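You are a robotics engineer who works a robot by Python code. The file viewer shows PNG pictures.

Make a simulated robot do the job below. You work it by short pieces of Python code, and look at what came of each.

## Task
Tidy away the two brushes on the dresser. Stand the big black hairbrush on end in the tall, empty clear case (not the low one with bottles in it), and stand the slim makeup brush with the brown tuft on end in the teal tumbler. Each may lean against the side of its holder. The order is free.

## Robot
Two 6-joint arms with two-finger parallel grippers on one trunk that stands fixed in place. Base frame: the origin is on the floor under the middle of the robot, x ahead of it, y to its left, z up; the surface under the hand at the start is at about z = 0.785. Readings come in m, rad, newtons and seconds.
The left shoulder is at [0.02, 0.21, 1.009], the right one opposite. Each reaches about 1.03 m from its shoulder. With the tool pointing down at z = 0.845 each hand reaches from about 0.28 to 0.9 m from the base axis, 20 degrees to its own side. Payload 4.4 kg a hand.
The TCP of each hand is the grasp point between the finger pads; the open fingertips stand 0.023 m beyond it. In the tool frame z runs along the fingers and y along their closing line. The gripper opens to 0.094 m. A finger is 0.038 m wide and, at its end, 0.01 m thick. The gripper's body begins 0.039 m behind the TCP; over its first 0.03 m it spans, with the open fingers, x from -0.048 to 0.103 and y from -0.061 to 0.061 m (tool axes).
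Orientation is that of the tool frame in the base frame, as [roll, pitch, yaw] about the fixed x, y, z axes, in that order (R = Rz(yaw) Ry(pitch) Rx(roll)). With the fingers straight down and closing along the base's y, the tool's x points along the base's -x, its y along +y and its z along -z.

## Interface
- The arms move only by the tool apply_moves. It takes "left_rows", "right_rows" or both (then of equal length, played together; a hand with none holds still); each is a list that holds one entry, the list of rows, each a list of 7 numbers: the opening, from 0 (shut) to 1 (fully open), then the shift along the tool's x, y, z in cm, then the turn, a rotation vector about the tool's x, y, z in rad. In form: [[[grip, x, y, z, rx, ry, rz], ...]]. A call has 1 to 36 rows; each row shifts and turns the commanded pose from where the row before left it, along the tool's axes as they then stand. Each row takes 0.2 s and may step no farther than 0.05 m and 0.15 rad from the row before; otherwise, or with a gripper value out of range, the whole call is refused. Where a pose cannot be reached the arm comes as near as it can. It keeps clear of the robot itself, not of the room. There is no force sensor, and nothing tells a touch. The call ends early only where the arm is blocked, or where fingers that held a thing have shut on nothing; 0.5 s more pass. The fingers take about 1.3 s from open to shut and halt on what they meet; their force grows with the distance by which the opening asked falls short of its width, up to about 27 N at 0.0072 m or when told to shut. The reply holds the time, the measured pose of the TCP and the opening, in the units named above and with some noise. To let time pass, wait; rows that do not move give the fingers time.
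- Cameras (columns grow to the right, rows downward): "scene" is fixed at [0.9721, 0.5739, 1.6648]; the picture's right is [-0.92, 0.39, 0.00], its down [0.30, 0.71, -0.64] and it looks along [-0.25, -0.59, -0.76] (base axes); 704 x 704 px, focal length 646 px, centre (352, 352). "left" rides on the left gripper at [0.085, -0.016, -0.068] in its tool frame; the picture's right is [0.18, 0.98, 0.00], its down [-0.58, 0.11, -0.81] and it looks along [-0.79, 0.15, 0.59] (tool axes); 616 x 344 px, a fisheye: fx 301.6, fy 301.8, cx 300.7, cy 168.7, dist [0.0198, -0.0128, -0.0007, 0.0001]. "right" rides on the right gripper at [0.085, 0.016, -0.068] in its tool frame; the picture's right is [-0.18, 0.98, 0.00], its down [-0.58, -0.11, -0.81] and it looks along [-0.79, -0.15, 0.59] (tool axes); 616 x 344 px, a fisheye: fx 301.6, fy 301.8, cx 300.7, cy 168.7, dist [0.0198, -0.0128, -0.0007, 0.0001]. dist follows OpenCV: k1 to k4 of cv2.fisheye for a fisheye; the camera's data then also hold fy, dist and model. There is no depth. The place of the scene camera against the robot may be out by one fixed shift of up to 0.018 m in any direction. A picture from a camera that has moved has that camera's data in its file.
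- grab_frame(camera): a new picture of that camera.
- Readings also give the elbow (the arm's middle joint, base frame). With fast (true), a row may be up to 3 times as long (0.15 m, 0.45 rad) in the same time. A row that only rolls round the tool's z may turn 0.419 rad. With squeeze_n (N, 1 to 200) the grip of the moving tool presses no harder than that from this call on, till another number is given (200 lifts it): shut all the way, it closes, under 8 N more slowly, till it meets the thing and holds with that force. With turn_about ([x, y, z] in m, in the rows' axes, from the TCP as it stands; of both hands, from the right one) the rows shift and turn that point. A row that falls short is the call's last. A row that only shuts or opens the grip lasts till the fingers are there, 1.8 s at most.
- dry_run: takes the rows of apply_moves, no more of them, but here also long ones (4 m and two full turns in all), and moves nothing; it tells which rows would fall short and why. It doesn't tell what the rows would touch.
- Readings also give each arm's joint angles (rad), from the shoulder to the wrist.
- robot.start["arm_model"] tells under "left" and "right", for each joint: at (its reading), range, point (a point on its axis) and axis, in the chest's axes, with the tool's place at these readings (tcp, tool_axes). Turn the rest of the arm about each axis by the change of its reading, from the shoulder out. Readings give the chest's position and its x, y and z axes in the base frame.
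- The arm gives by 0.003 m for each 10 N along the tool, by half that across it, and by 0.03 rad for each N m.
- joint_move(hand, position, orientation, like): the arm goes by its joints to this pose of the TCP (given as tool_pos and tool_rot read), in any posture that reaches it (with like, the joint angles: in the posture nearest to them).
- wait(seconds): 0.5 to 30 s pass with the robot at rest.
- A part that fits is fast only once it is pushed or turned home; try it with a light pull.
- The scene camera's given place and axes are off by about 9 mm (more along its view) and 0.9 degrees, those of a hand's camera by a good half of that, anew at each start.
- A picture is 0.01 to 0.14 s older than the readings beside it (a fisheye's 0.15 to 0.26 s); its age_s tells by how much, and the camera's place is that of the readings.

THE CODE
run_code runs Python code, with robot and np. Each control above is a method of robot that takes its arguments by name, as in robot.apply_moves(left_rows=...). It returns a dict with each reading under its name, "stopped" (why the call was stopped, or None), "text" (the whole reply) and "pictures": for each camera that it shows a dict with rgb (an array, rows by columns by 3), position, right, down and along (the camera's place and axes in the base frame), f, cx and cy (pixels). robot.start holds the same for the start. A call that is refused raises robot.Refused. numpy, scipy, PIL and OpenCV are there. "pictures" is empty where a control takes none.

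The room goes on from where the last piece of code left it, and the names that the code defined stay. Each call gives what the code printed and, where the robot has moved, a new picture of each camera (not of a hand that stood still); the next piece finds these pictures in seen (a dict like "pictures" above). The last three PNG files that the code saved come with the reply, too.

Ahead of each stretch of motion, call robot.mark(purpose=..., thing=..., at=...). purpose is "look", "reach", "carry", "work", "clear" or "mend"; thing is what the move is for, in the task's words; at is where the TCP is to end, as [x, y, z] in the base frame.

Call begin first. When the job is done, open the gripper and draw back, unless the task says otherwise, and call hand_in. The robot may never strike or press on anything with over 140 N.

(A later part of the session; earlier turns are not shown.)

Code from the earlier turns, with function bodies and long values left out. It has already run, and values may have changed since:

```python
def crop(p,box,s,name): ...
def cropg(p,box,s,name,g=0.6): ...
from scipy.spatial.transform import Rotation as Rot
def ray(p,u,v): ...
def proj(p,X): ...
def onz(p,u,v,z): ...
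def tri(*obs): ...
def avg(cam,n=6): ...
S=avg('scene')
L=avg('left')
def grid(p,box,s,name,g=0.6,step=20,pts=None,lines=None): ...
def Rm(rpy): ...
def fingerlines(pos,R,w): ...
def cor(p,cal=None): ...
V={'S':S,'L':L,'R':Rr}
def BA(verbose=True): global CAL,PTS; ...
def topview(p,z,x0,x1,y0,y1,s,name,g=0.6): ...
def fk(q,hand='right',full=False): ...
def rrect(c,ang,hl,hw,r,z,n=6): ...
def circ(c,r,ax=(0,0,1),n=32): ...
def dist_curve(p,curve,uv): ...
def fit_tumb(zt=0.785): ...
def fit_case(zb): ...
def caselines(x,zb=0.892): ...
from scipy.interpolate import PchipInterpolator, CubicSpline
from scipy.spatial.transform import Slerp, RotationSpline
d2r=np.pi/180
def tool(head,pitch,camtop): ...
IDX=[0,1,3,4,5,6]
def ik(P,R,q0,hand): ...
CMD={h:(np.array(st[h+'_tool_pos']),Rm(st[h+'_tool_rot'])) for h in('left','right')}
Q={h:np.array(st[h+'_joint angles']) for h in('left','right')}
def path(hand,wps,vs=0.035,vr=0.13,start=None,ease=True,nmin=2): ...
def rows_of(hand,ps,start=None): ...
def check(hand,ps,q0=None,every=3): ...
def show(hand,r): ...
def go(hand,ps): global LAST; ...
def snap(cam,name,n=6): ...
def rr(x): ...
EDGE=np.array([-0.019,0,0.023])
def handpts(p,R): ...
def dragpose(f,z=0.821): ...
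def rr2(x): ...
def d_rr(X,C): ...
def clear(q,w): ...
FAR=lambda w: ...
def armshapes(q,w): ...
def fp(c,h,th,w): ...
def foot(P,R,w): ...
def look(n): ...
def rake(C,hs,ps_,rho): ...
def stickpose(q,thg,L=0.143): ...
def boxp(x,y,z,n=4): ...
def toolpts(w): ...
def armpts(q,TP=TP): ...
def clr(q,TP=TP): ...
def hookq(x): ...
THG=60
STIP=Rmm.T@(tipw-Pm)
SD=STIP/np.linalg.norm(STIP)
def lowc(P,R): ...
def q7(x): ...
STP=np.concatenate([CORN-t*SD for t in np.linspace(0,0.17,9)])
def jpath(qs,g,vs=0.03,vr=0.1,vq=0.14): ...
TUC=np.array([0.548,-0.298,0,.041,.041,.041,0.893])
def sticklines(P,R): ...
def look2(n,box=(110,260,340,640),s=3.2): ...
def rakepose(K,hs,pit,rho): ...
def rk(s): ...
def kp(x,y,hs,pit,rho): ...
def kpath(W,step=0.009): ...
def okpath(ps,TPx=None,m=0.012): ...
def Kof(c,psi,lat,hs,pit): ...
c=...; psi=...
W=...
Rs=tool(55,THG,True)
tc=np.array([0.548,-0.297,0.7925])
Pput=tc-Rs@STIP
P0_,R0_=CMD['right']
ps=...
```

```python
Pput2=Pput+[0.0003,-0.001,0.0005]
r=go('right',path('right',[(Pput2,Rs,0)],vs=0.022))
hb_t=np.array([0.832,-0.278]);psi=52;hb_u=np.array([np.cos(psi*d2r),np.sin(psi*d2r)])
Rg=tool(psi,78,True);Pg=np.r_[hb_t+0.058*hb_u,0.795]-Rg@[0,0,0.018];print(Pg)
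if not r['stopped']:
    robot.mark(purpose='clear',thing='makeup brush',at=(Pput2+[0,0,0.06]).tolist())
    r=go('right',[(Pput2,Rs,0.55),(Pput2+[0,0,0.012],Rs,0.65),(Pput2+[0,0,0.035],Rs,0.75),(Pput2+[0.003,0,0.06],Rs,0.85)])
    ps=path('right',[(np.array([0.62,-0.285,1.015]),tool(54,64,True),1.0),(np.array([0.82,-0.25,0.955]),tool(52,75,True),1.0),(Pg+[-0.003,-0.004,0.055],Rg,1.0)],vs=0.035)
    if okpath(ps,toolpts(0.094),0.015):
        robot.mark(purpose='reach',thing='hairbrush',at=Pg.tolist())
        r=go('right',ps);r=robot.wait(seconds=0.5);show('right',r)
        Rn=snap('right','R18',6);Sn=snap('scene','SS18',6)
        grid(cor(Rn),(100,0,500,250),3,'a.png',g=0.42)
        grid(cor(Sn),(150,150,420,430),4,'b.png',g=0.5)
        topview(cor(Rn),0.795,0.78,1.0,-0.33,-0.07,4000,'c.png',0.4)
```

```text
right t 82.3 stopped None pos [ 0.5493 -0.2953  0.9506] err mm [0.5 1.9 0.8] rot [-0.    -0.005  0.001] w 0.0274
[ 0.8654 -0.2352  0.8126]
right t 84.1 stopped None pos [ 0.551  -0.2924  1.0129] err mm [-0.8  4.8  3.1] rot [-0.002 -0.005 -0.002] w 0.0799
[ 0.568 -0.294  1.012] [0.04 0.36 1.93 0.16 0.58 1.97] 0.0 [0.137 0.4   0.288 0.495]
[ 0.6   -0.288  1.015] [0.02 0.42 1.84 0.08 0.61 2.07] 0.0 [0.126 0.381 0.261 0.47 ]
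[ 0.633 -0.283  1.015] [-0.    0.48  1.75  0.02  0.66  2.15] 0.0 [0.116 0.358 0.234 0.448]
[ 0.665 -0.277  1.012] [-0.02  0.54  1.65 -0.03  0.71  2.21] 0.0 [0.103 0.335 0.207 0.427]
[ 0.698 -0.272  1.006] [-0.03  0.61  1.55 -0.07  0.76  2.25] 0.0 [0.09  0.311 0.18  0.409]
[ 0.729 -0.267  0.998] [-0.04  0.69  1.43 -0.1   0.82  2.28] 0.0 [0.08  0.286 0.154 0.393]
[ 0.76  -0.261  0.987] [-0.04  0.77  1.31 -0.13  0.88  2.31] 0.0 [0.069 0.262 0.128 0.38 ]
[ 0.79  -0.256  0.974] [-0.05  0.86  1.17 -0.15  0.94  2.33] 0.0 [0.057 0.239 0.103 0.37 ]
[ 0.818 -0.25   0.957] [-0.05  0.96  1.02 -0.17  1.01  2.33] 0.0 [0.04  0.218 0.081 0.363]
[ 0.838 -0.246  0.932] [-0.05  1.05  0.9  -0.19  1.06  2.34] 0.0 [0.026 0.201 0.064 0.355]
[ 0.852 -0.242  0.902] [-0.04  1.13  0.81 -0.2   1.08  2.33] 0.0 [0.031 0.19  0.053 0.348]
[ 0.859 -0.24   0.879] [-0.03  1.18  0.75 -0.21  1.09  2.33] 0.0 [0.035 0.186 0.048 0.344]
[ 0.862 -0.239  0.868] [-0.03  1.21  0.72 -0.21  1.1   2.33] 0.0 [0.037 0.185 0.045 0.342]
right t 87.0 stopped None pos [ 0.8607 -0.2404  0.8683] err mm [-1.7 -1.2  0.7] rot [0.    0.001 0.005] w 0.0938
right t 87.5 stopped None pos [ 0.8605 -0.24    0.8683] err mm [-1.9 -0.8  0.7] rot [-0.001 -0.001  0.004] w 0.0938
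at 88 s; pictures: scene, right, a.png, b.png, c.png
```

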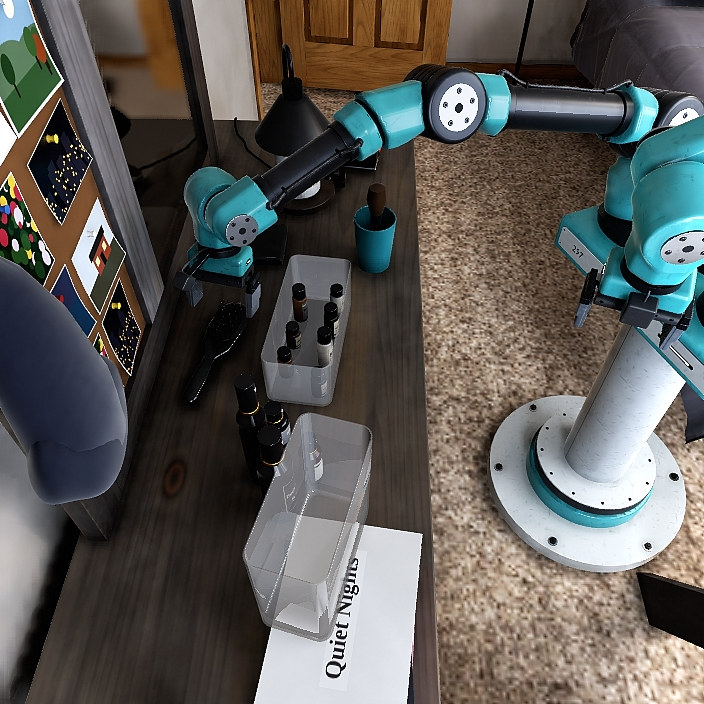

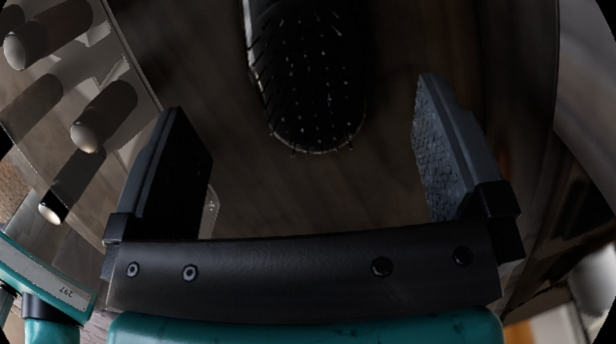

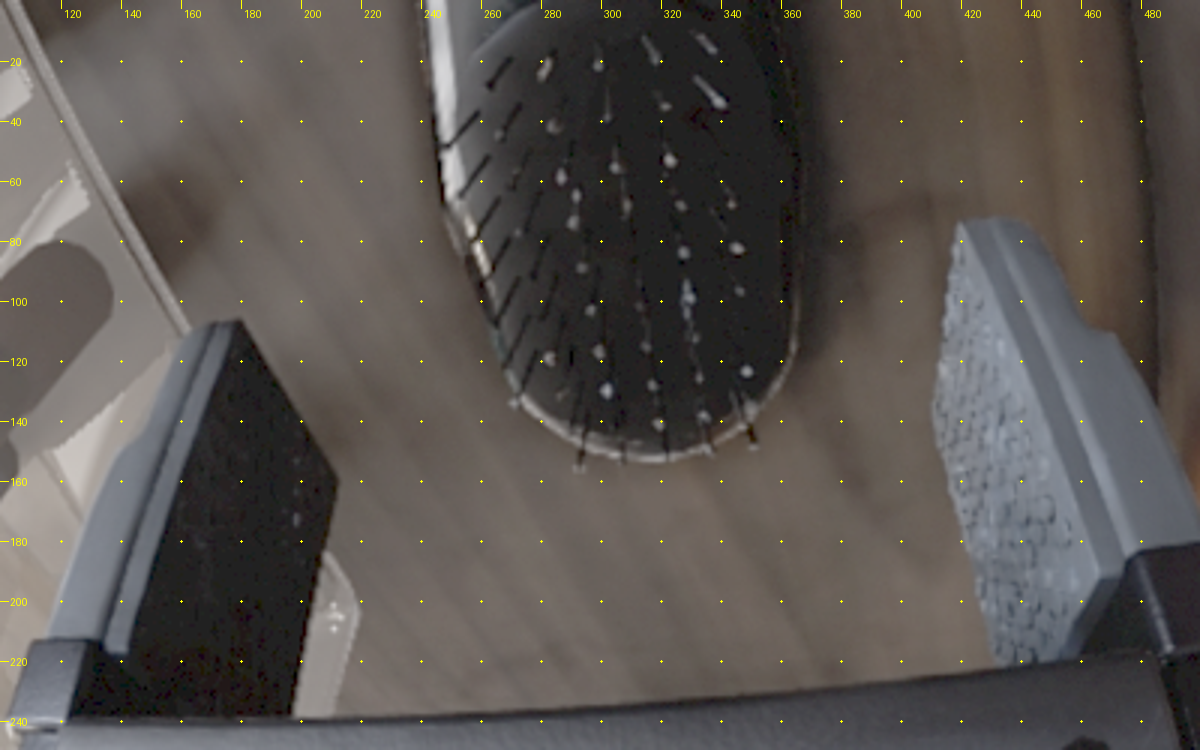

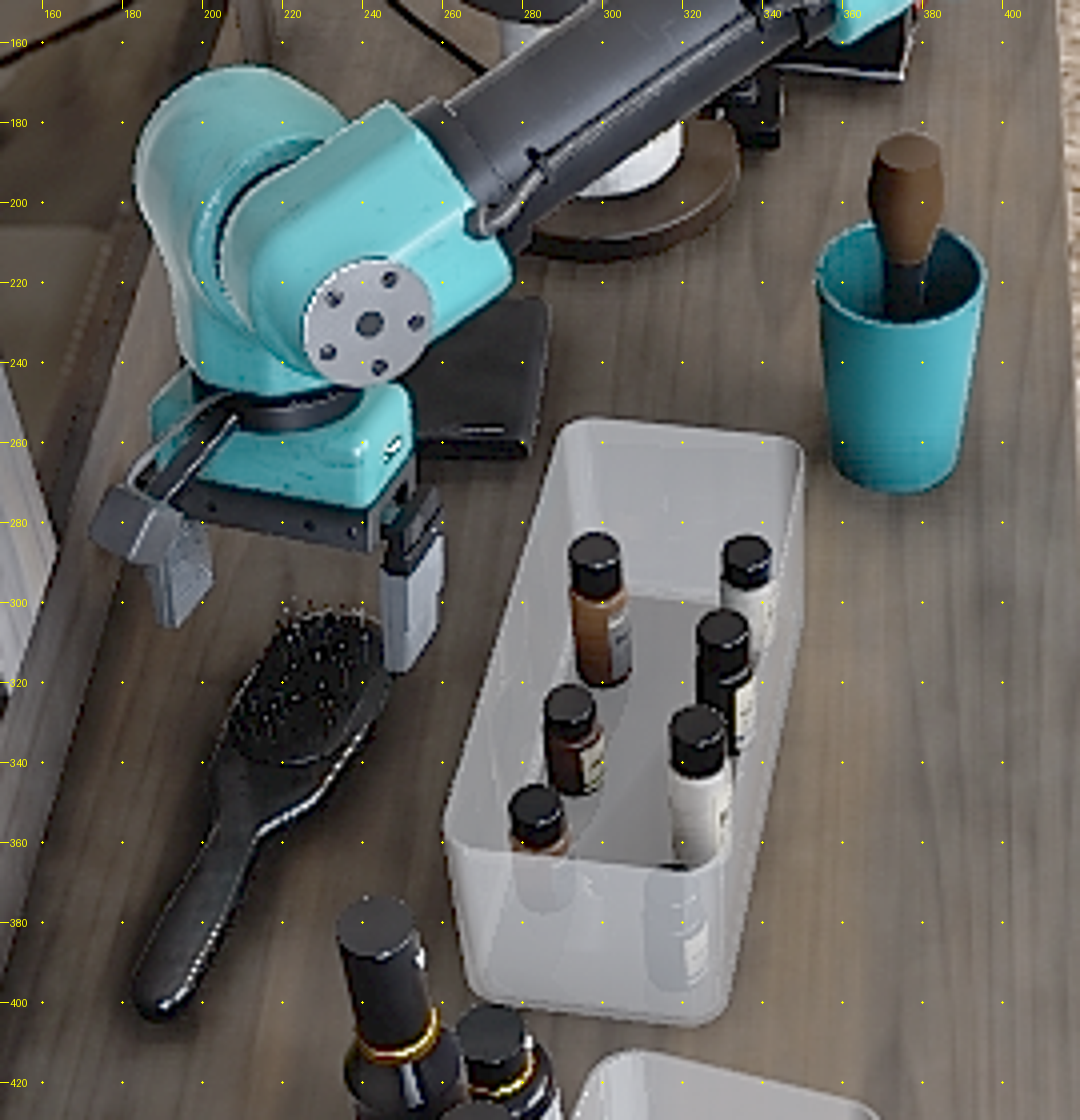

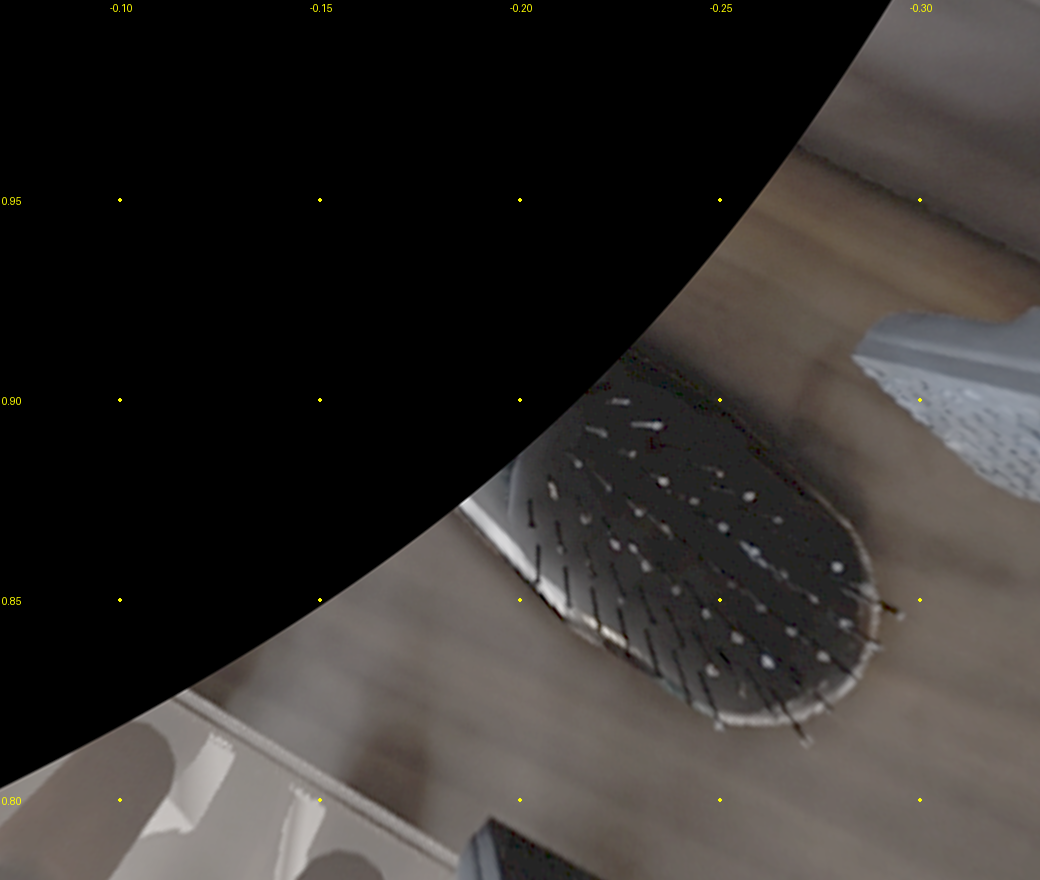

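```python
psi=52.7;hb_u=np.array([np.cos(psi*d2r),np.sin(psi*d2r)]);wide=np.array([0.8725,-0.231])
Rg=tool(psi,84,True);Pg=np.r_[wide-0.005*hb_u,0.795]-Rg@[0,0,0.017];Pg[2]=0.7868-(Rg@EDGE)[2];print(Pg)
Pgc=Pg+[0.001,0.0004,0]
ps=path('right',[(Pgc,Rg,0.9)],vs=0.018)
if okpath(ps,toolpts(0.094),0.012):
    robot.mark(purpose='reach',thing='hairbrush',at=Pg.tolist())
    KW=dict(squeeze_n=14);r=go('right',ps+[(Pgc,Rg,0.0)]);KW={}
    Rn=snap('right','R19',6);Sn=snap('scene','SS19',6)
    grid(cor(Rn),(100,0,500,250),3,'a.png',g=0.42)
    grid(cor(Sn),(150,230,330,430),5,'b.png',g=0.5)
```

```text
[ 0.8684 -0.2364  0.8117]
[ 0.863 -0.239  0.86 ] [-0.03  1.23  0.7  -0.22  1.11  2.33] 0.0 [0.037 0.185 0.045 0.34 ]
[ 0.865 -0.238  0.844] [-0.03  1.27  0.66 -0.24  1.13  2.34] 0.0 [0.039 0.179 0.043 0.335]
[ 0.867 -0.237  0.829] [-0.03  1.31  0.61 -0.27  1.16  2.34] 0.0 [0.04  0.173 0.042 0.331]
[ 0.869 -0.236  0.817] [-0.03  1.35  0.56 -0.28  1.19  2.34] 0.0 [0.041 0.17  0.041 0.328]
[ 0.869 -0.236  0.812] [-0.03  1.37  0.53 -0.29  1.2   2.34] 0.0 [0.041 0.169 0.041 0.326]
right t 89.7 stopped None pos [ 0.8684 -0.2339  0.8148] err mm [-1.   2.1  3.1] rot [-0.006 -0.001  0.001] w 0.0673
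at 90 s; pictures: scene, right, a.png, b.png
```

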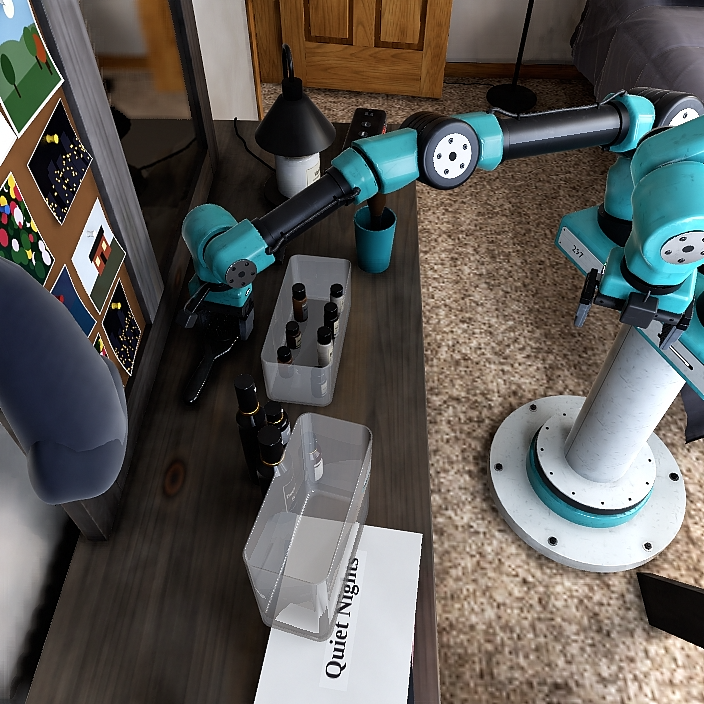

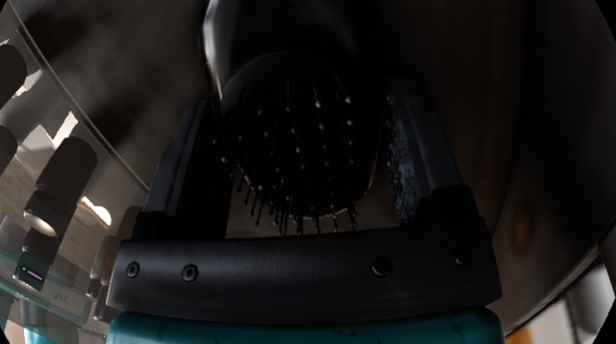

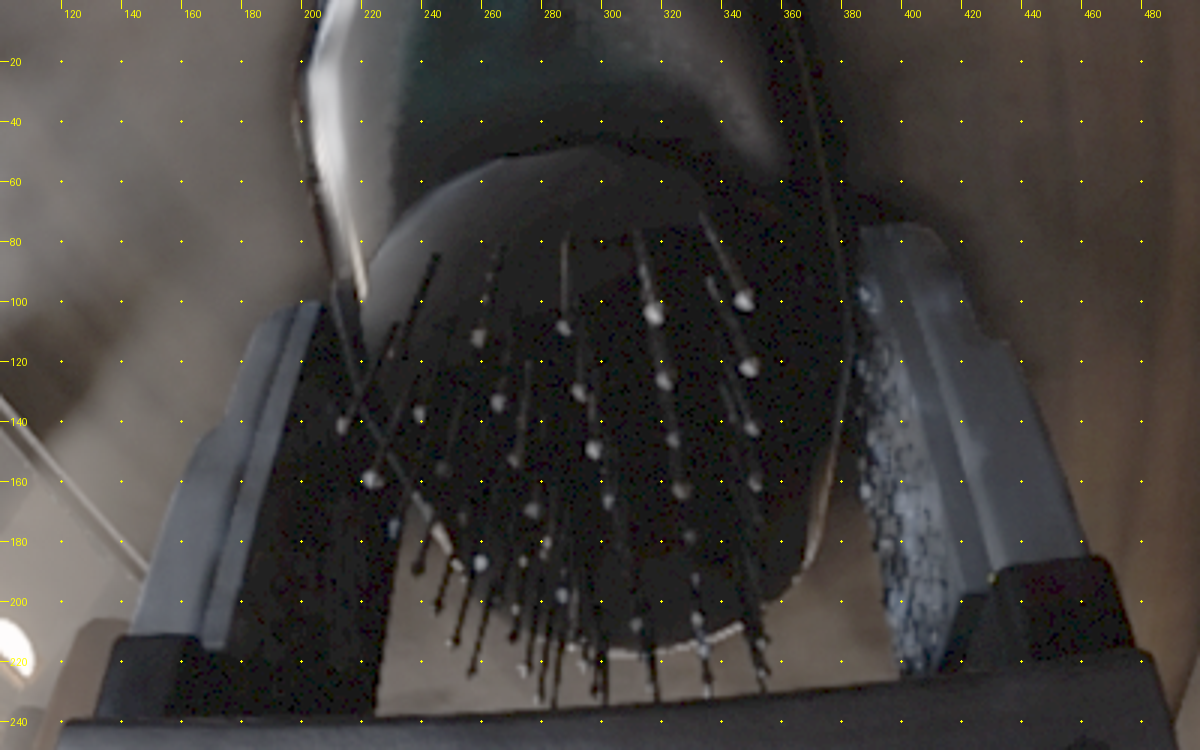

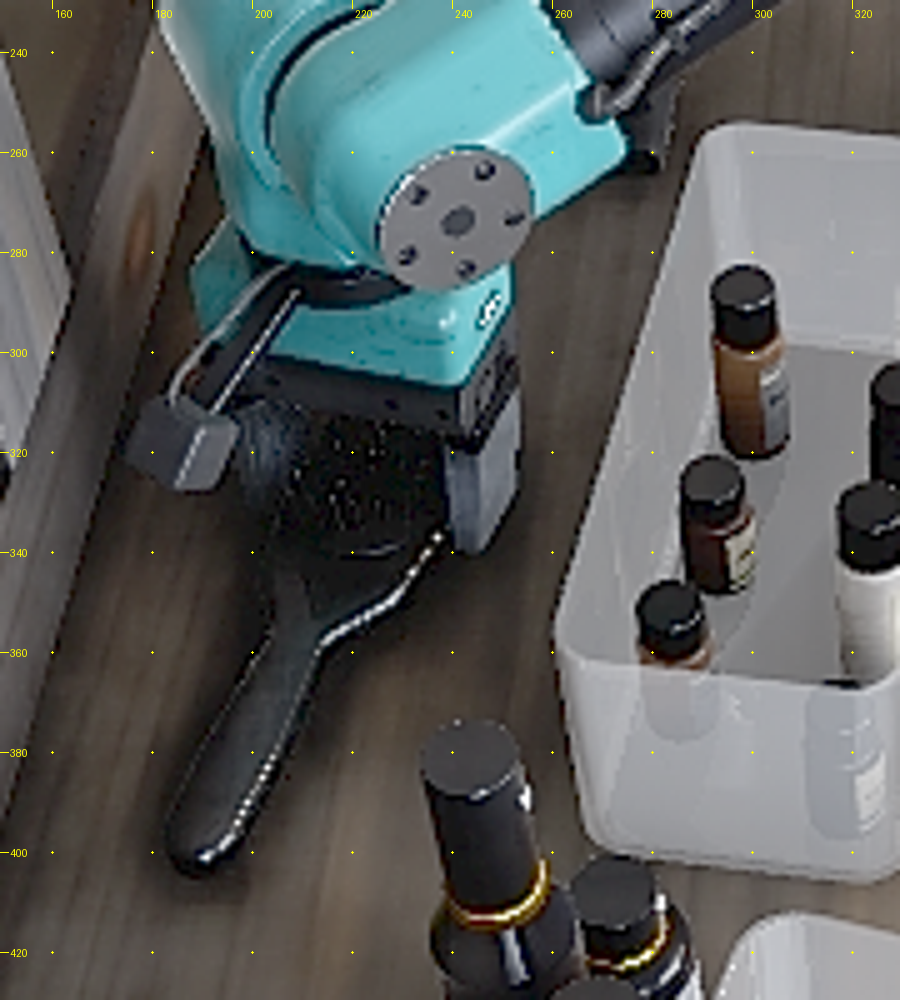

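```python
Pm,Rmm=np.array(r['right_tool_pos']),Rm(r['right_tool_rot'])
A,B=cor(V['R18']),cor(V['R19'])
for n,ua,ub in [('near wide',(247.5,68),(220,133)),('far wide',(365.5,51),(382.5,110)),('far corner',(364.5,117),(369,188)),('tip',(318,153),(308,218.5))]:
    X,e=tri((A,*ua),(B,*ub));print(n,X,e,Rmm.T@(X-Pm))
# width of the outline against the assumed height
for z in (0.790,0.794,0.798,0.802):
    print(z,np.linalg.norm(onz(A,247.5,68,z)-onz(A,365.5,51,z)).round(4),np.linalg.norm(onz(B,220,133,z)-onz(B,382.5,110,z)).round(4))
grid(B,(170,60,290,220),7,'a.png',g=0.35,lines=foot(Pm,Rmm,0.0673),step=10)
grid(B,(330,50,450,210),7,'b.png',g=0.35,lines=foot(Pm,Rmm,0.0673),step=10)
print([ (Pm+Rmm@np.array([x,0,0.023]))[2].round(4) for x in(-0.019,0.006,0.019)])
```

```text
near wide [ 0.8464 -0.21    0.7988] [0.0006, 0.0006] [ 0.0041 -0.032   0.0164]
far wide [ 0.8971 -0.2518  0.7937] [0.0003, 0.0003] [0.001  0.0335 0.0215]
far corner [ 0.8704 -0.2768  0.8042] [0.0011, 0.0011] [-0.0338  0.0276  0.0074]
tip [ 0.8317 -0.2761  0.8031] [0.002, 0.002] [-0.0567 -0.0038  0.006 ]
0.79 0.0678 0.0717
0.794 0.0661 0.0689
0.798 0.0644 0.066
0.802 0.0627 0.0631
[np.float64(0.79), np.float64(0.7925), np.float64(0.7938)]
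at 90 s; pictures: a.png, b.png
```

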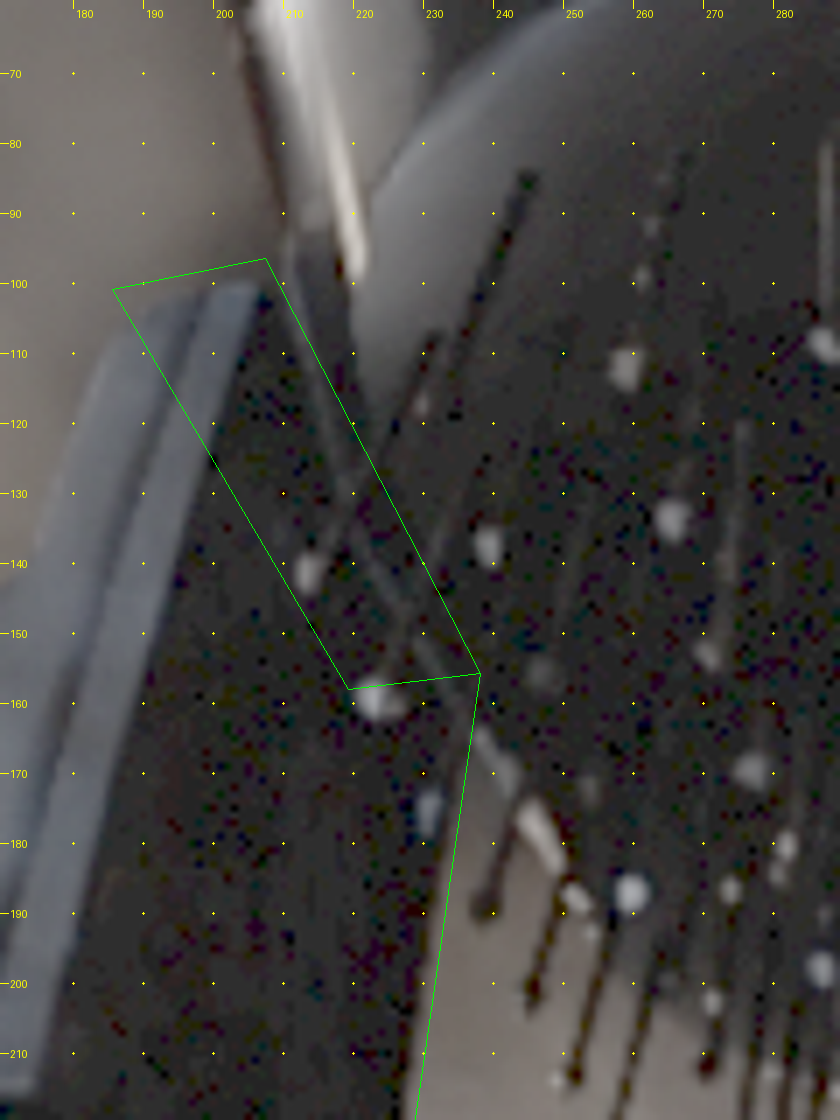

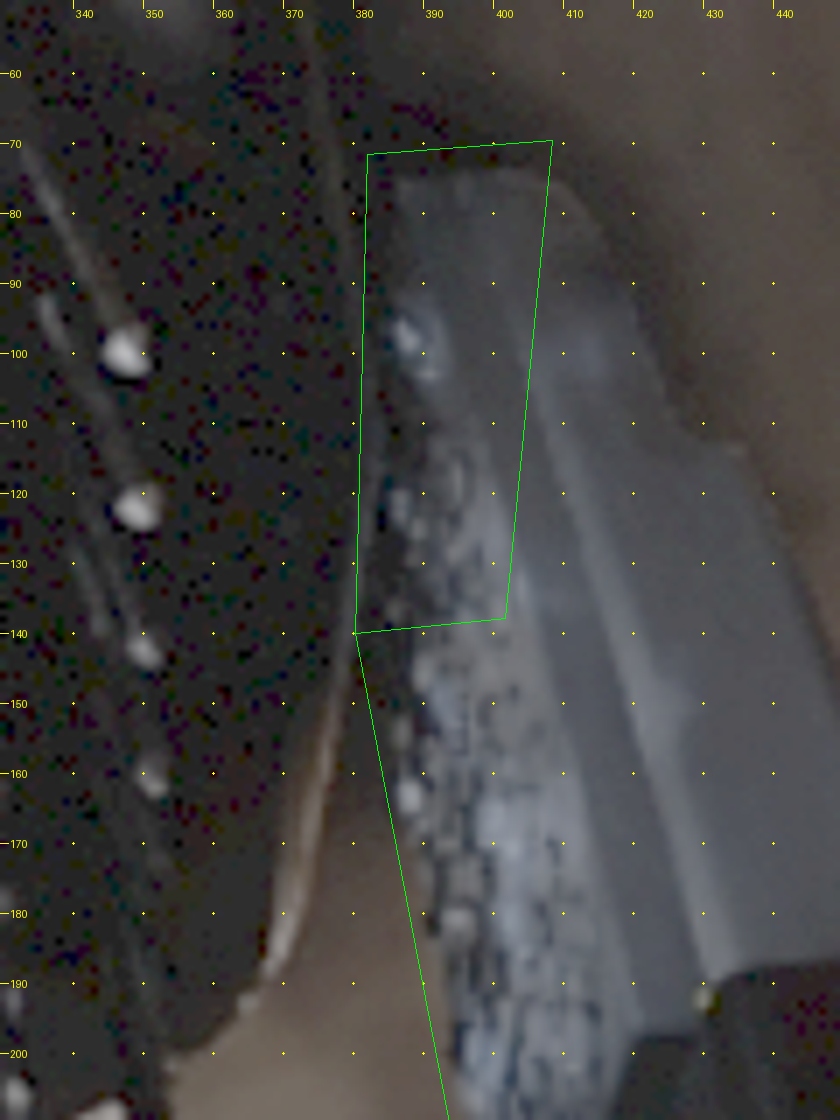

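```python
Rg2=tool(psi,86,True);Pg2=Pgc+Rg@[0,0,0.017]-Rg2@[0,0,0.017]+[0,0,-0.0032]
robot.mark(purpose='reach',thing='hairbrush',at=Pg2.tolist())
KW=dict(squeeze_n=20);r=go('right',[(Pgc,Rg,0.80),(Pg2,Rg2,0.80),(Pg2,Rg2,0.80),(Pg2,Rg2,0.0)]);KW={}
Pm,Rmm=np.array(r['right_tool_pos']),Rm(r['right_tool_rot']);print([ (Pm+Rmm@np.array([x,0,0.023]))[2].round(4) for x in(-0.019,0.006,0.019)])
Rn=snap('right','R20',6);Sn=snap('scene','SS20',6);GRASP=(Pm,Rmm)
if r['right_grip_width']>0.06:
    robot.mark(purpose='carry',thing='hairbrush',at=[0.835,0.21,1.095])
    r=go('right',path('right',[(Pg2+[-0.003,0,0.035],Rg2,0)],vs=0.012));r=robot.wait(seconds=0.5);show('right',r)
    Rn2=snap('right','R21',6);Sn2=snap('scene','SS21',6)
    grid(cor(Rn),(140,0,460,250),3,'a.png',g=0.42);grid(cor(Rn2),(140,0,460,250),3,'c.png',g=0.42)
    grid(cor(Sn2),(150,230,330,430),5,'b.png',g=0.5)
```

```text
right t 91.5 stopped None pos [ 0.8694 -0.2358  0.8107] err mm [-0.4 -0.3  2.2] rot [-0.003  0.     0.001] w 0.0671
[np.float64(0.7865), np.float64(0.7882), np.float64(0.789)]
right t 93.0 stopped None pos [ 0.866  -0.2352  0.845 ] err mm [-0.8  0.3  1.5] rot [-0.003  0.     0.001] w 0.0671
right t 93.5 stopped None pos [ 0.866  -0.2353  0.8449] err mm [-0.8  0.2  1.4] rot [-0.003  0.     0.001] w 0.0671
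at 93 s; pictures: scene, right, a.png, c.png, b.png
```

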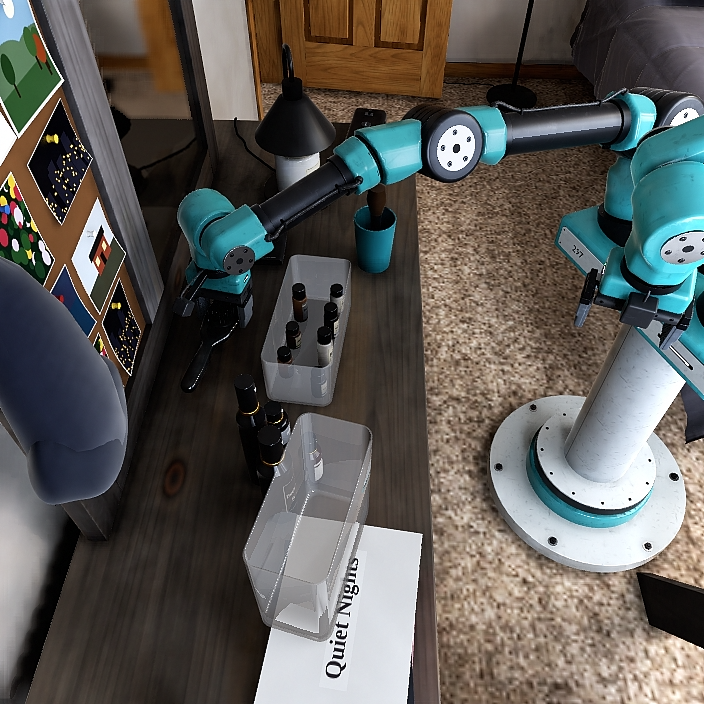

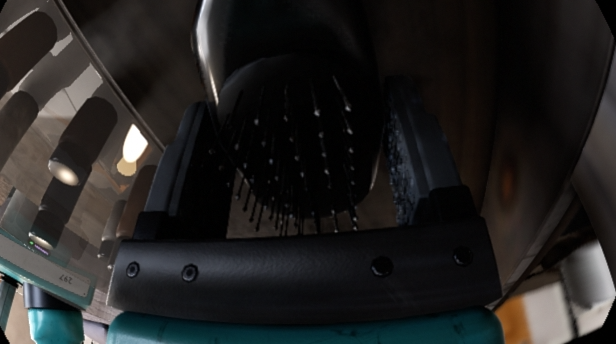

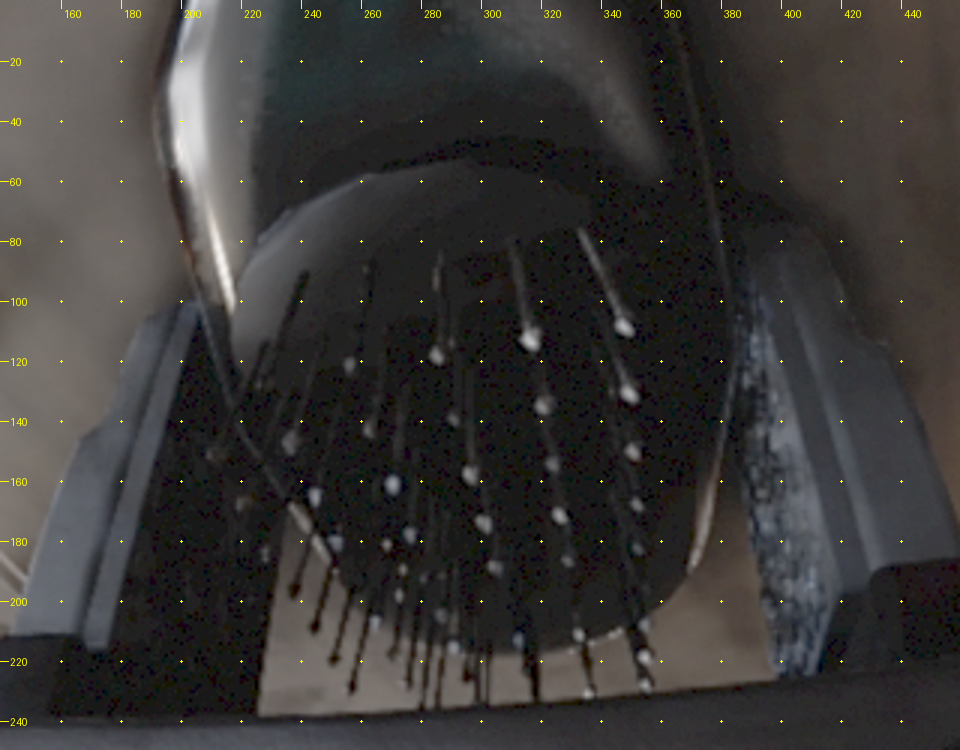

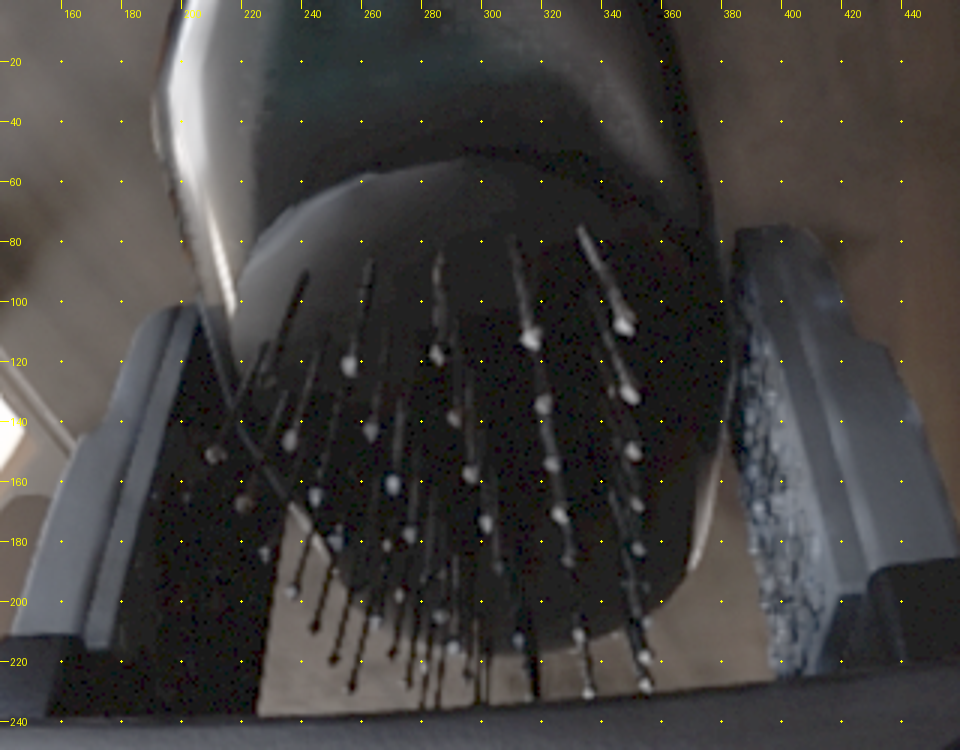

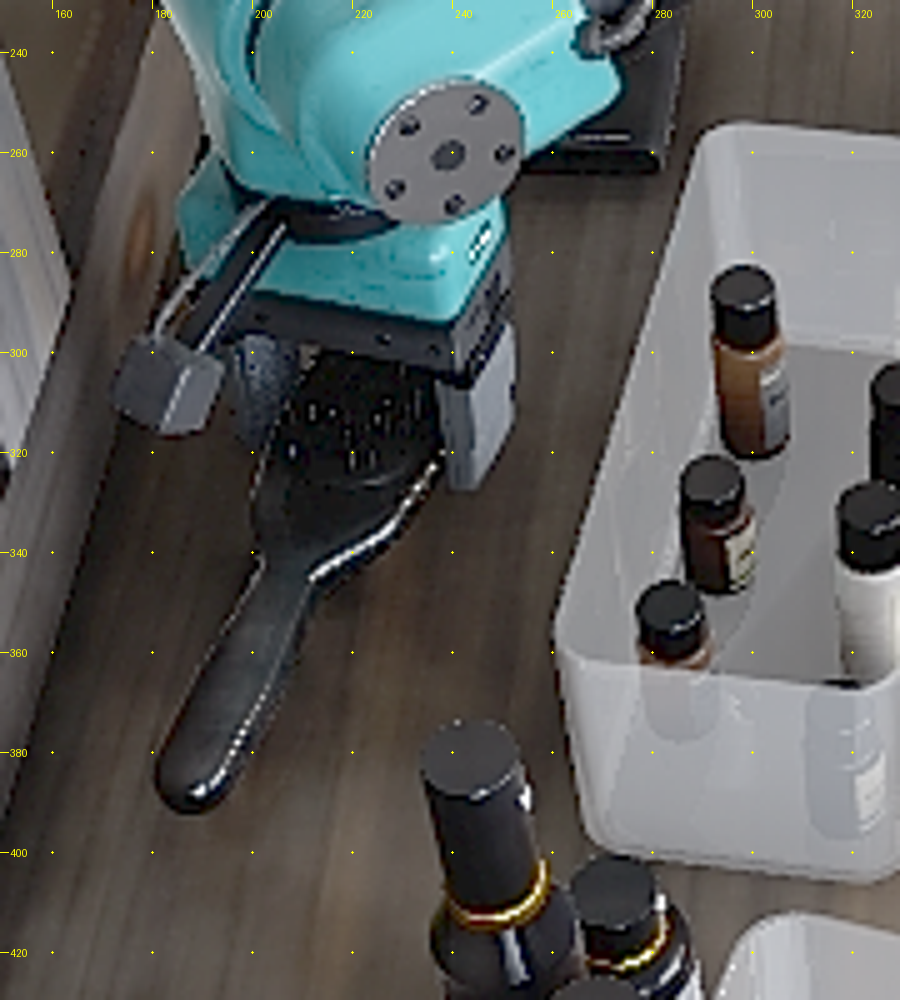

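```python
Pm,Rmm=GRASP;Sc,Lc=cor(S),cor(L)
CA=fit_case(0.8935)
endw=onz(cor(V['SS19']),188.3,403.3,0.795);tipw=onz(cor(V['R20']),308,217.5,0.80);tipw[2]=0.797;print(endw,tipw,np.linalg.norm(endw-tipw))
FT=Rmm.T@(endw-Pm);HT=Rmm.T@(tipw-Pm);print(FT,HT)
def brushframe():
    b=(HT-FT)/np.linalg.norm(HT-FT);l=np.array([0,1.,0]);l-=b*(l@b);l/=np.linalg.norm(l);n=np.cross(b,l)
    return b,l,n   # n: bristle side
b_,l_,n_=brushframe();print(n_)
def brushpts():
    b,l,n=brushframe();out=[]
    for s_,w_ in [(0,.008),(.01,.013),(.04,.013),(.07,.012),(.098,.011),(.125,.029),(.15,.032),(.169,.0335),(.19,.031),(.211,.028),(.233,.012)]:
        for a in(-1,1): out+=[FT+s_*b+a*w_*l+k*0.009*n for k in(-1,1)]
    for s_ in(.139,.16,.18,.2,.22):
        for a in(-1,1): out.append(FT+s_*b+a*.027*l+.028*n)
    return np.array(out)
def ins(u,v,z,al,side=0):
    U=np.array([np.cos(CA[2]),np.sin(CA[2]),0]);Vv=np.array([-U[1],U[0],0]);Z=np.array([0,0,1.])
    bw=-np.sin(al*d2r)*U+np.cos(al*d2r)*Z;nw=-np.cos(al*d2r)*U-np.sin(al*d2r)*Z;lw=np.cross(nw,bw)
    R=np.array([bw,lw,nw]).T@np.array(brushframe());F=np.r_[CA[:2],0]+u*U+v*Vv+z*Z
    return (F-R@FT,R,0.0)
TPH=np.concatenate([toolpts(0.067),brushpts()])
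top_=ins(-0.028,0,1.095,8);fin=ins(-0.039,0,0.928,6.5)
qt,e=ik(top_[0],top_[1],[-0.6,0.9,0,0.9,1.0,0.5,-1.2],'right');print(top_[0],qt[IDX].round(2),e)
qf,e=ik(fin[0],fin[1],qt,'right');print(fin[0],qf[IDX].round(2),e)
P0_,R0_=CMD['right']
q0,_=ik(P0_,R0_,Q['right'],'right')
q1,e1=ik(np.array([0.845,-0.228,0.95]),tool(58,86,True),q0,'right')
sl=Slerp([0,1],Rot.from_matrix([tool(140,90,True),top_[1]]))
q2,e2=ik(np.array([0.785,-0.15,1.08]),sl(0.12).as_matrix(),q1-[0,0,0,0,0,0,1.5],'right')
q3,e3=ik(np.array([0.78,0.06,1.235]),sl(0.7).as_matrix(),q2-[0,0,0,0,-0.7,0,1.5],'right')
print(e1,e2,e3,q1,q2,q3)
ps,qs=jpath([q0,q1,q2,q3,qt],0,vs=0.028,vq=0.135)
for (p,R,g),q in zip(ps,qs): print(p.round(3),'foot',(p+R@FT).round(3),q[IDX].round(2),clr(q,TPH).round(3))
rows=np.array(rows_of('right',ps));print(len(rows),np.linalg.norm(rows[:,1:4],axis=1).max(),np.linalg.norm(rows[:,4:],axis=1).max())
```

```text
[0.8876 0.2716 0.8843 0.0892 0.0423 0.0124 1.0727 0.0001] [0.2 0.3 0.2 0.3 0.7 0.8 0.6 0.4 0.1 0.2 0.4 0.1 0.3 0.9 0.1 0.4 0.7 0.2
 1.2 0.1 0.  1.8 0.6 0.7 2.7]
[ 0.9739 -0.0938  0.795 ] [ 0.8332 -0.2748  0.797 ] 0.22924975329046562
[ 0.1748 -0.0027  0.0275] [-0.0537 -0.0053  0.0101]
[ 0.0757  0.     -0.9971]
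[0.8418 0.2231 1.2677] [-0.5   1.07  0.59  1.23  0.38 -1.52] 3.3006694749175195e-11
[0.8377 0.2181 1.1016] [-0.38  1.14  0.86  1.89  0.5  -2.29] 4.0254932741685524e-10
1.6924812020714056e-10 2.8688484515208767e-10 0.01638934174828894 [-0.0986  1.1405  0.      0.6965 -0.3037  1.3077  2.3015] [-0.27    0.8172  0.      1.1495 -0.4057  1.0818  0.963 ] [-0.4863  0.6719  0.      1.4217 -0.437   0.0407  0.4376]
[ 0.862 -0.235  0.874] foot [ 0.965 -0.092  0.859] [-0.06  1.28  0.57 -0.31  1.28  2.35] [0.049 0.12  0.057 0.284]
[ 0.857 -0.234  0.904] foot [ 0.957 -0.089  0.888] [-0.07  1.23  0.61 -0.3   1.3   2.34] [0.044 0.113 0.062 0.279]
[ 0.851 -0.232  0.93 ] foot [ 0.947 -0.084  0.915] [-0.09  1.18  0.66 -0.3   1.3   2.32] [0.042 0.11  0.068 0.271]
[ 0.844 -0.228  0.952] foot [ 0.935 -0.076  0.936] [-0.1   1.14  0.7  -0.3   1.31  2.3 ] [0.049 0.109 0.076 0.261]
[ 0.838 -0.222  0.97 ] foot [ 0.918 -0.065  0.955] [-0.12  1.1   0.75 -0.31  1.3   2.25] [0.061 0.106 0.084 0.247]
[ 0.831 -0.217  0.987] foot [ 0.893 -0.052  0.971] [-0.13  1.06  0.79 -0.31  1.3   2.15] [0.075 0.102 0.094 0.23 ]
[ 0.824 -0.211  1.003] foot [ 0.861 -0.039  0.986] [-0.15  1.02  0.84 -0.32  1.28  2.02] [0.087 0.099 0.105 0.218]
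[ 0.818 -0.205  1.018] foot [ 0.823 -0.029  0.997] [-0.16  0.99  0.89 -0.34  1.26  1.86] [0.098 0.108 0.113 0.212]
[ 0.811 -0.198  1.031] foot [ 0.783 -0.025  1.006] [-0.18  0.95  0.94 -0.35  1.24  1.69] [0.106 0.133 0.122 0.216]
[ 0.805 -0.191  1.043] foot [ 0.744 -0.027  1.012] [-0.2   0.92  0.99 -0.36  1.21  1.51] [0.113 0.163 0.134 0.232]
[ 0.8   -0.182  1.054] foot [ 0.708 -0.035  1.017] [-0.22  0.89  1.03 -0.38  1.18  1.34] [0.12  0.191 0.137 0.255]
[ 0.794 -0.172  1.064] foot [ 0.679 -0.045  1.02 ] [-0.23  0.86  1.08 -0.39  1.15  1.18] [0.127 0.202 0.142 0.277]
[ 0.789 -0.161  1.073] foot [ 0.657 -0.054  1.023] [-0.25  0.84  1.12 -0.4   1.12  1.05] [0.132 0.196 0.149 0.292]
[ 0.785 -0.149  1.081] foot [ 0.642 -0.059  1.025] [-0.27  0.81  1.15 -0.41  1.08  0.95] [0.137 0.19  0.158 0.285]
[ 0.784 -0.131  1.091] foot [ 0.637 -0.056  1.026] [-0.3   0.79  1.19 -0.41  1.01  0.88] [0.141 0.18  0.166 0.268]
[ 0.787 -0.107  1.104] foot [ 0.641 -0.045  1.026] [-0.32  0.77  1.23 -0.42  0.9   0.82] [0.144 0.165 0.172 0.245]
[ 0.792 -0.079  1.121] foot [ 0.651 -0.027  1.027] [-0.35  0.75  1.27 -0.42  0.76  0.77] [0.145 0.156 0.179 0.218]
[ 0.796 -0.048  1.142] foot [ 0.665 -0.003  1.031] [-0.38  0.73  1.31 -0.43  0.61  0.72] [0.149 0.158 0.189 0.194]
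[ 0.797 -0.018  1.166] foot [0.681 0.022 1.039] [-0.41  0.71  1.34 -0.43  0.45  0.68] [0.158 0.164 0.202 0.178]
[0.796 0.01  1.19 ] foot [0.695 0.047 1.05 ] [-0.44  0.7   1.37 -0.43  0.3   0.63] [0.17  0.163 0.218 0.172]
[0.792 0.032 1.212] foot [0.707 0.068 1.061] [-0.46  0.68  1.4  -0.43  0.18  0.58] [0.185 0.163 0.234 0.162]
[0.788 0.048 1.228] foot [0.716 0.08  1.07 ] [-0.48  0.68  1.41 -0.44  0.08  0.52] [0.197 0.162 0.246 0.151]
[0.785 0.056 1.237] foot [0.723 0.081 1.073] [-0.49  0.67  1.42 -0.44  0.04  0.45] [0.199 0.16  0.251 0.147]
[0.785 0.058 1.238] foot [0.729 0.073 1.07 ] [-0.49  0.67  1.42 -0.43  0.04  0.38] [0.193 0.153 0.252 0.148]
[0.786 0.06  1.238] foot [0.737 0.066 1.068] [-0.49  0.68  1.41 -0.4   0.04  0.29] [0.188 0.146 0.251 0.148]
[0.789 0.062 1.238] foot [0.746 0.061 1.066] [-0.49  0.69  1.39 -0.36  0.04  0.19] [0.185 0.138 0.25  0.145]
[0.793 0.065 1.238] foot [0.756 0.059 1.065] [-0.49  0.7   1.36 -0.29  0.05  0.08] [0.183 0.129 0.247 0.141]
[0.798 0.069 1.237] foot [0.766 0.059 1.063] [-0.5   0.72  1.33 -0.21  0.05 -0.03] [0.182 0.119 0.244 0.134]
[0.805 0.074 1.236] foot [0.777 0.062 1.061] [-0.5   0.74  1.28 -0.12  0.06 -0.15] [0.182 0.109 0.241 0.126]
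[0.811 0.08  1.234] foot [0.787 0.068 1.059] [-0.5   0.76  1.23 -0.01  0.07 -0.28] [0.183 0.099 0.238 0.115]
[0.818 0.089 1.232] foot [0.798 0.076 1.057] [-0.5   0.79  1.18  0.12  0.09 -0.42] [0.185 0.088 0.236 0.103]
[0.825 0.101 1.23 ] foot [0.808 0.089 1.055] [-0.5   0.82  1.11  0.26  0.11 -0.56] [0.19  0.08  0.235 0.087]
[0.831 0.116 1.23 ] foot [0.818 0.106 1.053] [-0.5   0.85  1.04  0.4   0.14 -0.71] [0.199 0.076 0.236 0.069]
[0.836 0.134 1.23 ] foot [0.828 0.128 1.054] [-0.5   0.89  0.96  0.56  0.18 -0.87] [0.213 0.079 0.239 0.047]
[0.84  0.155 1.234] foot [0.838 0.155 1.057] [-0.5   0.93  0.87  0.73  0.22 -1.03] [0.234 0.079 0.244 0.021]
[0.843 0.178 1.241] foot [0.849 0.186 1.065] [-0.5   0.98  0.77  0.9   0.27 -1.2 ] [ 0.263  0.092  0.253 -0.008]
[0.844 0.201 1.252] foot [0.859 0.217 1.077] [-0.5   1.02  0.68  1.06  0.32 -1.36] [0.295 0.112 0.263 0.003]
[0.843 0.216 1.262] foot [0.866 0.239 1.088] [-0.5   1.05  0.62  1.17  0.36 -1.46] [0.307 0.131 0.271 0.014]
[0.842 0.223 1.268] foot [0.87  0.25  1.095] [-0.5   1.07  0.59  1.23  0.38 -1.52] [0.314 0.142 0.274 0.021]
39 3.853770888076868 0.2048637375692183
at 93 s; pictures: none, as the robot has not moved
```

```python
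HT=np.array([-0.056,0.0008,0.010]);FT=np.array([0.176,-0.0027,0.0275])
TPH=np.concatenate([toolpts(0.067),brushpts()])
top_=ins(-0.028,0,1.098,8);qt,e=ik(top_[0],top_[1],qt,'right')
v3=ins(-0.165,-0.02,1.10,-10);q3,e3=ik(v3[0],v3[1],qt,'right');print(q3,e3,v3[0])
q2,e2=ik(np.array([0.79,-0.13,1.095]),sl(0.2).as_matrix(),q2,'right');print(q2,e2)
ps,qs=jpath([q0,q1,q2,q3,qt],0,vs=0.03,vq=0.125)
# even out the steps in tool space
def resample(poses,start,vs,vr):
    W=[start]+poses;Ps=np.array([w[0] for w in W]);Rs=Rot.from_matrix([w[1] for w in W])
    c=np.r_[0,np.cumsum(np.maximum(np.linalg.norm(np.diff(Ps,axis=0),axis=1)/vs,(Rs[:-1].inv()*Rs[1:]).magnitude()/vr))];n=2
    while True:
        w=np.minimum(1,np.minimum(np.arange(1,n+1)*0.4,np.arange(n,0,-1)*0.3))
        if w.sum()>=c[-1]:break
        n+=1
    ts=np.clip(np.cumsum(w)/w.sum()*c[-1],0,c[-1]);F=PchipInterpolator(c,Ps);G=Slerp(c,Rs);return [(F(t),G(t).as_matrix(),0.0) for t in ts]
ps=resample(ps,CMD['right'],0.032,0.13)
q=q0
for p,R,g in ps:
    q,e=ik(p,R,q,'right');print(p.round(3),'foot',(p+R@FT).round(3),q[IDX].round(2),round(e,4),clr(q,TPH).round(3))
rows=np.array(rows_of('right',ps));print(len(rows),np.linalg.norm(rows[:,1:4],axis=1).max(),np.linalg.norm(rows[:,4:],axis=1).max())
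print(robot.dry_run(right_rows=[rows[:36].tolist()])['text'])
```

```text
[-0.5111  0.8613  0.      0.8652  0.5976  0.442  -0.9273] 1.9265307411390888e-14 [0.8091 0.1444 1.2774]
[-0.2952  0.7751  0.      1.2317 -0.4467  0.9142  0.9268] 3.518826302676757e-12
[ 0.865 -0.235  0.856] foot [ 0.97  -0.092  0.841] [-0.05  1.31  0.54 -0.31  1.27  2.35] 0.0 [0.05  0.123 0.055 0.286]
[ 0.861 -0.235  0.881] foot [ 0.964 -0.09   0.865] [-0.06  1.27  0.58 -0.31  1.29  2.35] 0.0 [0.048 0.119 0.058 0.282]
[ 0.855 -0.234  0.911] foot [ 0.955 -0.087  0.896] [-0.07  1.22  0.62 -0.3   1.3   2.33] 0.0 [0.043 0.112 0.063 0.276]
[ 0.848 -0.23   0.941] foot [ 0.941 -0.079  0.926] [-0.09  1.16  0.68 -0.3   1.31  2.31] 0.0 [0.044 0.109 0.072 0.265]
[ 0.838 -0.222  0.97 ] foot [ 0.92  -0.065  0.955] [-0.12  1.1   0.75 -0.31  1.3   2.26] 0.0 [0.061 0.107 0.085 0.247]
[ 0.829 -0.214  0.993] foot [ 0.892 -0.049  0.977] [-0.14  1.04  0.82 -0.32  1.28  2.17] 0.0 [0.079 0.099 0.099 0.227]
[ 0.822 -0.208  1.009] foot [ 0.864 -0.036  0.992] [-0.15  1.    0.88 -0.33  1.25  2.07] 0.0 [0.093 0.097 0.109 0.215]
[ 0.816 -0.203  1.022] foot [ 0.837 -0.027  1.003] [-0.17  0.96  0.94 -0.35  1.22  1.97] 0.0 [0.103 0.101 0.115 0.209]
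[ 0.81  -0.197  1.033] foot [ 0.811 -0.02   1.011] [-0.18  0.93  0.98 -0.36  1.19  1.86] 0.0 [0.111 0.111 0.122 0.205]
[ 0.805 -0.192  1.043] foot [ 0.785 -0.017  1.017] [-0.2   0.9   1.03 -0.37  1.16  1.76] 0.0 [0.117 0.126 0.129 0.207]
[ 0.801 -0.186  1.051] foot [ 0.76  -0.015  1.021] [-0.21  0.88  1.07 -0.39  1.13  1.66] 0.0 [0.121 0.144 0.137 0.214]
[ 0.797 -0.18   1.059] foot [ 0.737 -0.016  1.023] [-0.22  0.85  1.1  -0.4   1.1   1.56] 0.0 [0.124 0.162 0.142 0.224]
[ 0.794 -0.173  1.066] foot [ 0.715 -0.019  1.025] [-0.23  0.83  1.14 -0.41  1.07  1.45] 0.0 [0.128 0.18  0.144 0.238]
[ 0.791 -0.167  1.072] foot [ 0.696 -0.024  1.025] [-0.24  0.81  1.17 -0.42  1.04  1.35] 0.0 [0.131 0.197 0.147 0.251]
[ 0.789 -0.159  1.078] foot [ 0.679 -0.03   1.025] [-0.26  0.8   1.19 -0.43  1.    1.24] 0.0 [0.134 0.195 0.15  0.264]
[ 0.788 -0.151  1.084] foot [ 0.665 -0.037  1.024] [-0.27  0.79  1.21 -0.44  0.97  1.14] 0.0 [0.135 0.189 0.154 0.276]
[ 0.788 -0.141  1.09 ] foot [ 0.655 -0.044  1.022] [-0.28  0.78  1.23 -0.44  0.94  1.03] 0.0 [0.136 0.184 0.158 0.276]
[ 0.79  -0.13   1.095] foot [ 0.649 -0.051  1.02 ] [-0.3   0.78  1.23 -0.45  0.91  0.92] 0.0 [0.135 0.177 0.162 0.265]
[ 0.793 -0.116  1.101] foot [ 0.646 -0.056  1.019] [-0.31  0.78  1.23 -0.44  0.88  0.81] 0.0 [0.134 0.168 0.165 0.252]
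[ 0.795 -0.099  1.108] foot [ 0.647 -0.058  1.019] [-0.33  0.78  1.22 -0.42  0.85  0.7 ] 0.0 [0.133 0.157 0.169 0.237]
[ 0.798 -0.08   1.116] foot [ 0.65  -0.057  1.019] [-0.34  0.78  1.21 -0.39  0.81  0.57] 0.0 [0.133 0.149 0.177 0.219]
[ 0.8   -0.059  1.125] foot [ 0.656 -0.052  1.021] [-0.36  0.78  1.2  -0.35  0.78  0.45] 0.0 [0.134 0.145 0.186 0.2  ]
[ 0.801 -0.037  1.136] foot [ 0.664 -0.043  1.023] [-0.38  0.78  1.18 -0.29  0.74  0.32] 0.0 [0.135 0.147 0.197 0.181]
[ 0.802 -0.012  1.148] foot [ 0.674 -0.031  1.026] [-0.4   0.79  1.16 -0.22  0.7   0.18] 0.0 [0.137 0.152 0.21  0.166]
[0.803 0.013 1.162] foot [ 0.687 -0.014  1.03 ] [-0.43  0.79  1.13 -0.14  0.66  0.04] 0.0 [0.14  0.15  0.218 0.156]
[0.803 0.038 1.178] foot [0.702 0.006 1.035] [-0.45  0.8   1.1  -0.04  0.62 -0.11] 0.0 [0.146 0.145 0.228 0.151]
[0.803 0.064 1.196] foot [0.718 0.03  1.043] [-0.46  0.81  1.06  0.07  0.58 -0.26] 0.0 [0.155 0.145 0.238 0.146]
[0.803 0.088 1.215] foot [0.736 0.056 1.053] [-0.48  0.82  1.02  0.19  0.54 -0.42] 0.0 [0.171 0.139 0.249 0.136]
[0.804 0.111 1.236] foot [0.755 0.084 1.067] [-0.5   0.83  0.97  0.32  0.5  -0.58] 0.0 [0.195 0.128 0.258 0.119]
[0.806 0.131 1.258] foot [0.777 0.111 1.083] [-0.51  0.85  0.92  0.46  0.47 -0.76] 0.0 [0.222 0.125 0.266 0.096]
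[0.81  0.146 1.28 ] foot [0.801 0.135 1.102] [-0.51  0.86  0.86  0.62  0.44 -0.95] 0.0 [0.252 0.128 0.27  0.068]
[0.821 0.171 1.286] foot [0.829 0.173 1.108] [-0.51  0.92  0.76  0.82  0.41 -1.15] 0.0 [0.282 0.134 0.271 0.038]
[0.833 0.196 1.28 ] foot [0.849 0.211 1.103] [-0.51  1.    0.67  0.99  0.4  -1.29] 0.0 [0.307 0.135 0.272 0.03 ]
[0.841 0.212 1.275] foot [0.863 0.237 1.099] [-0.5   1.05  0.6   1.12  0.39 -1.39] 0.0 [0.315 0.14  0.271 0.026]
[0.845 0.22  1.272] foot [0.87  0.25  1.098] [-0.5   1.08  0.56  1.19  0.39 -1.44] 0.0 [0.317 0.145 0.27  0.024]
35 3.161072231025055 0.12694617346844925
every row is in reach
at 93 s; pictures: scene
```

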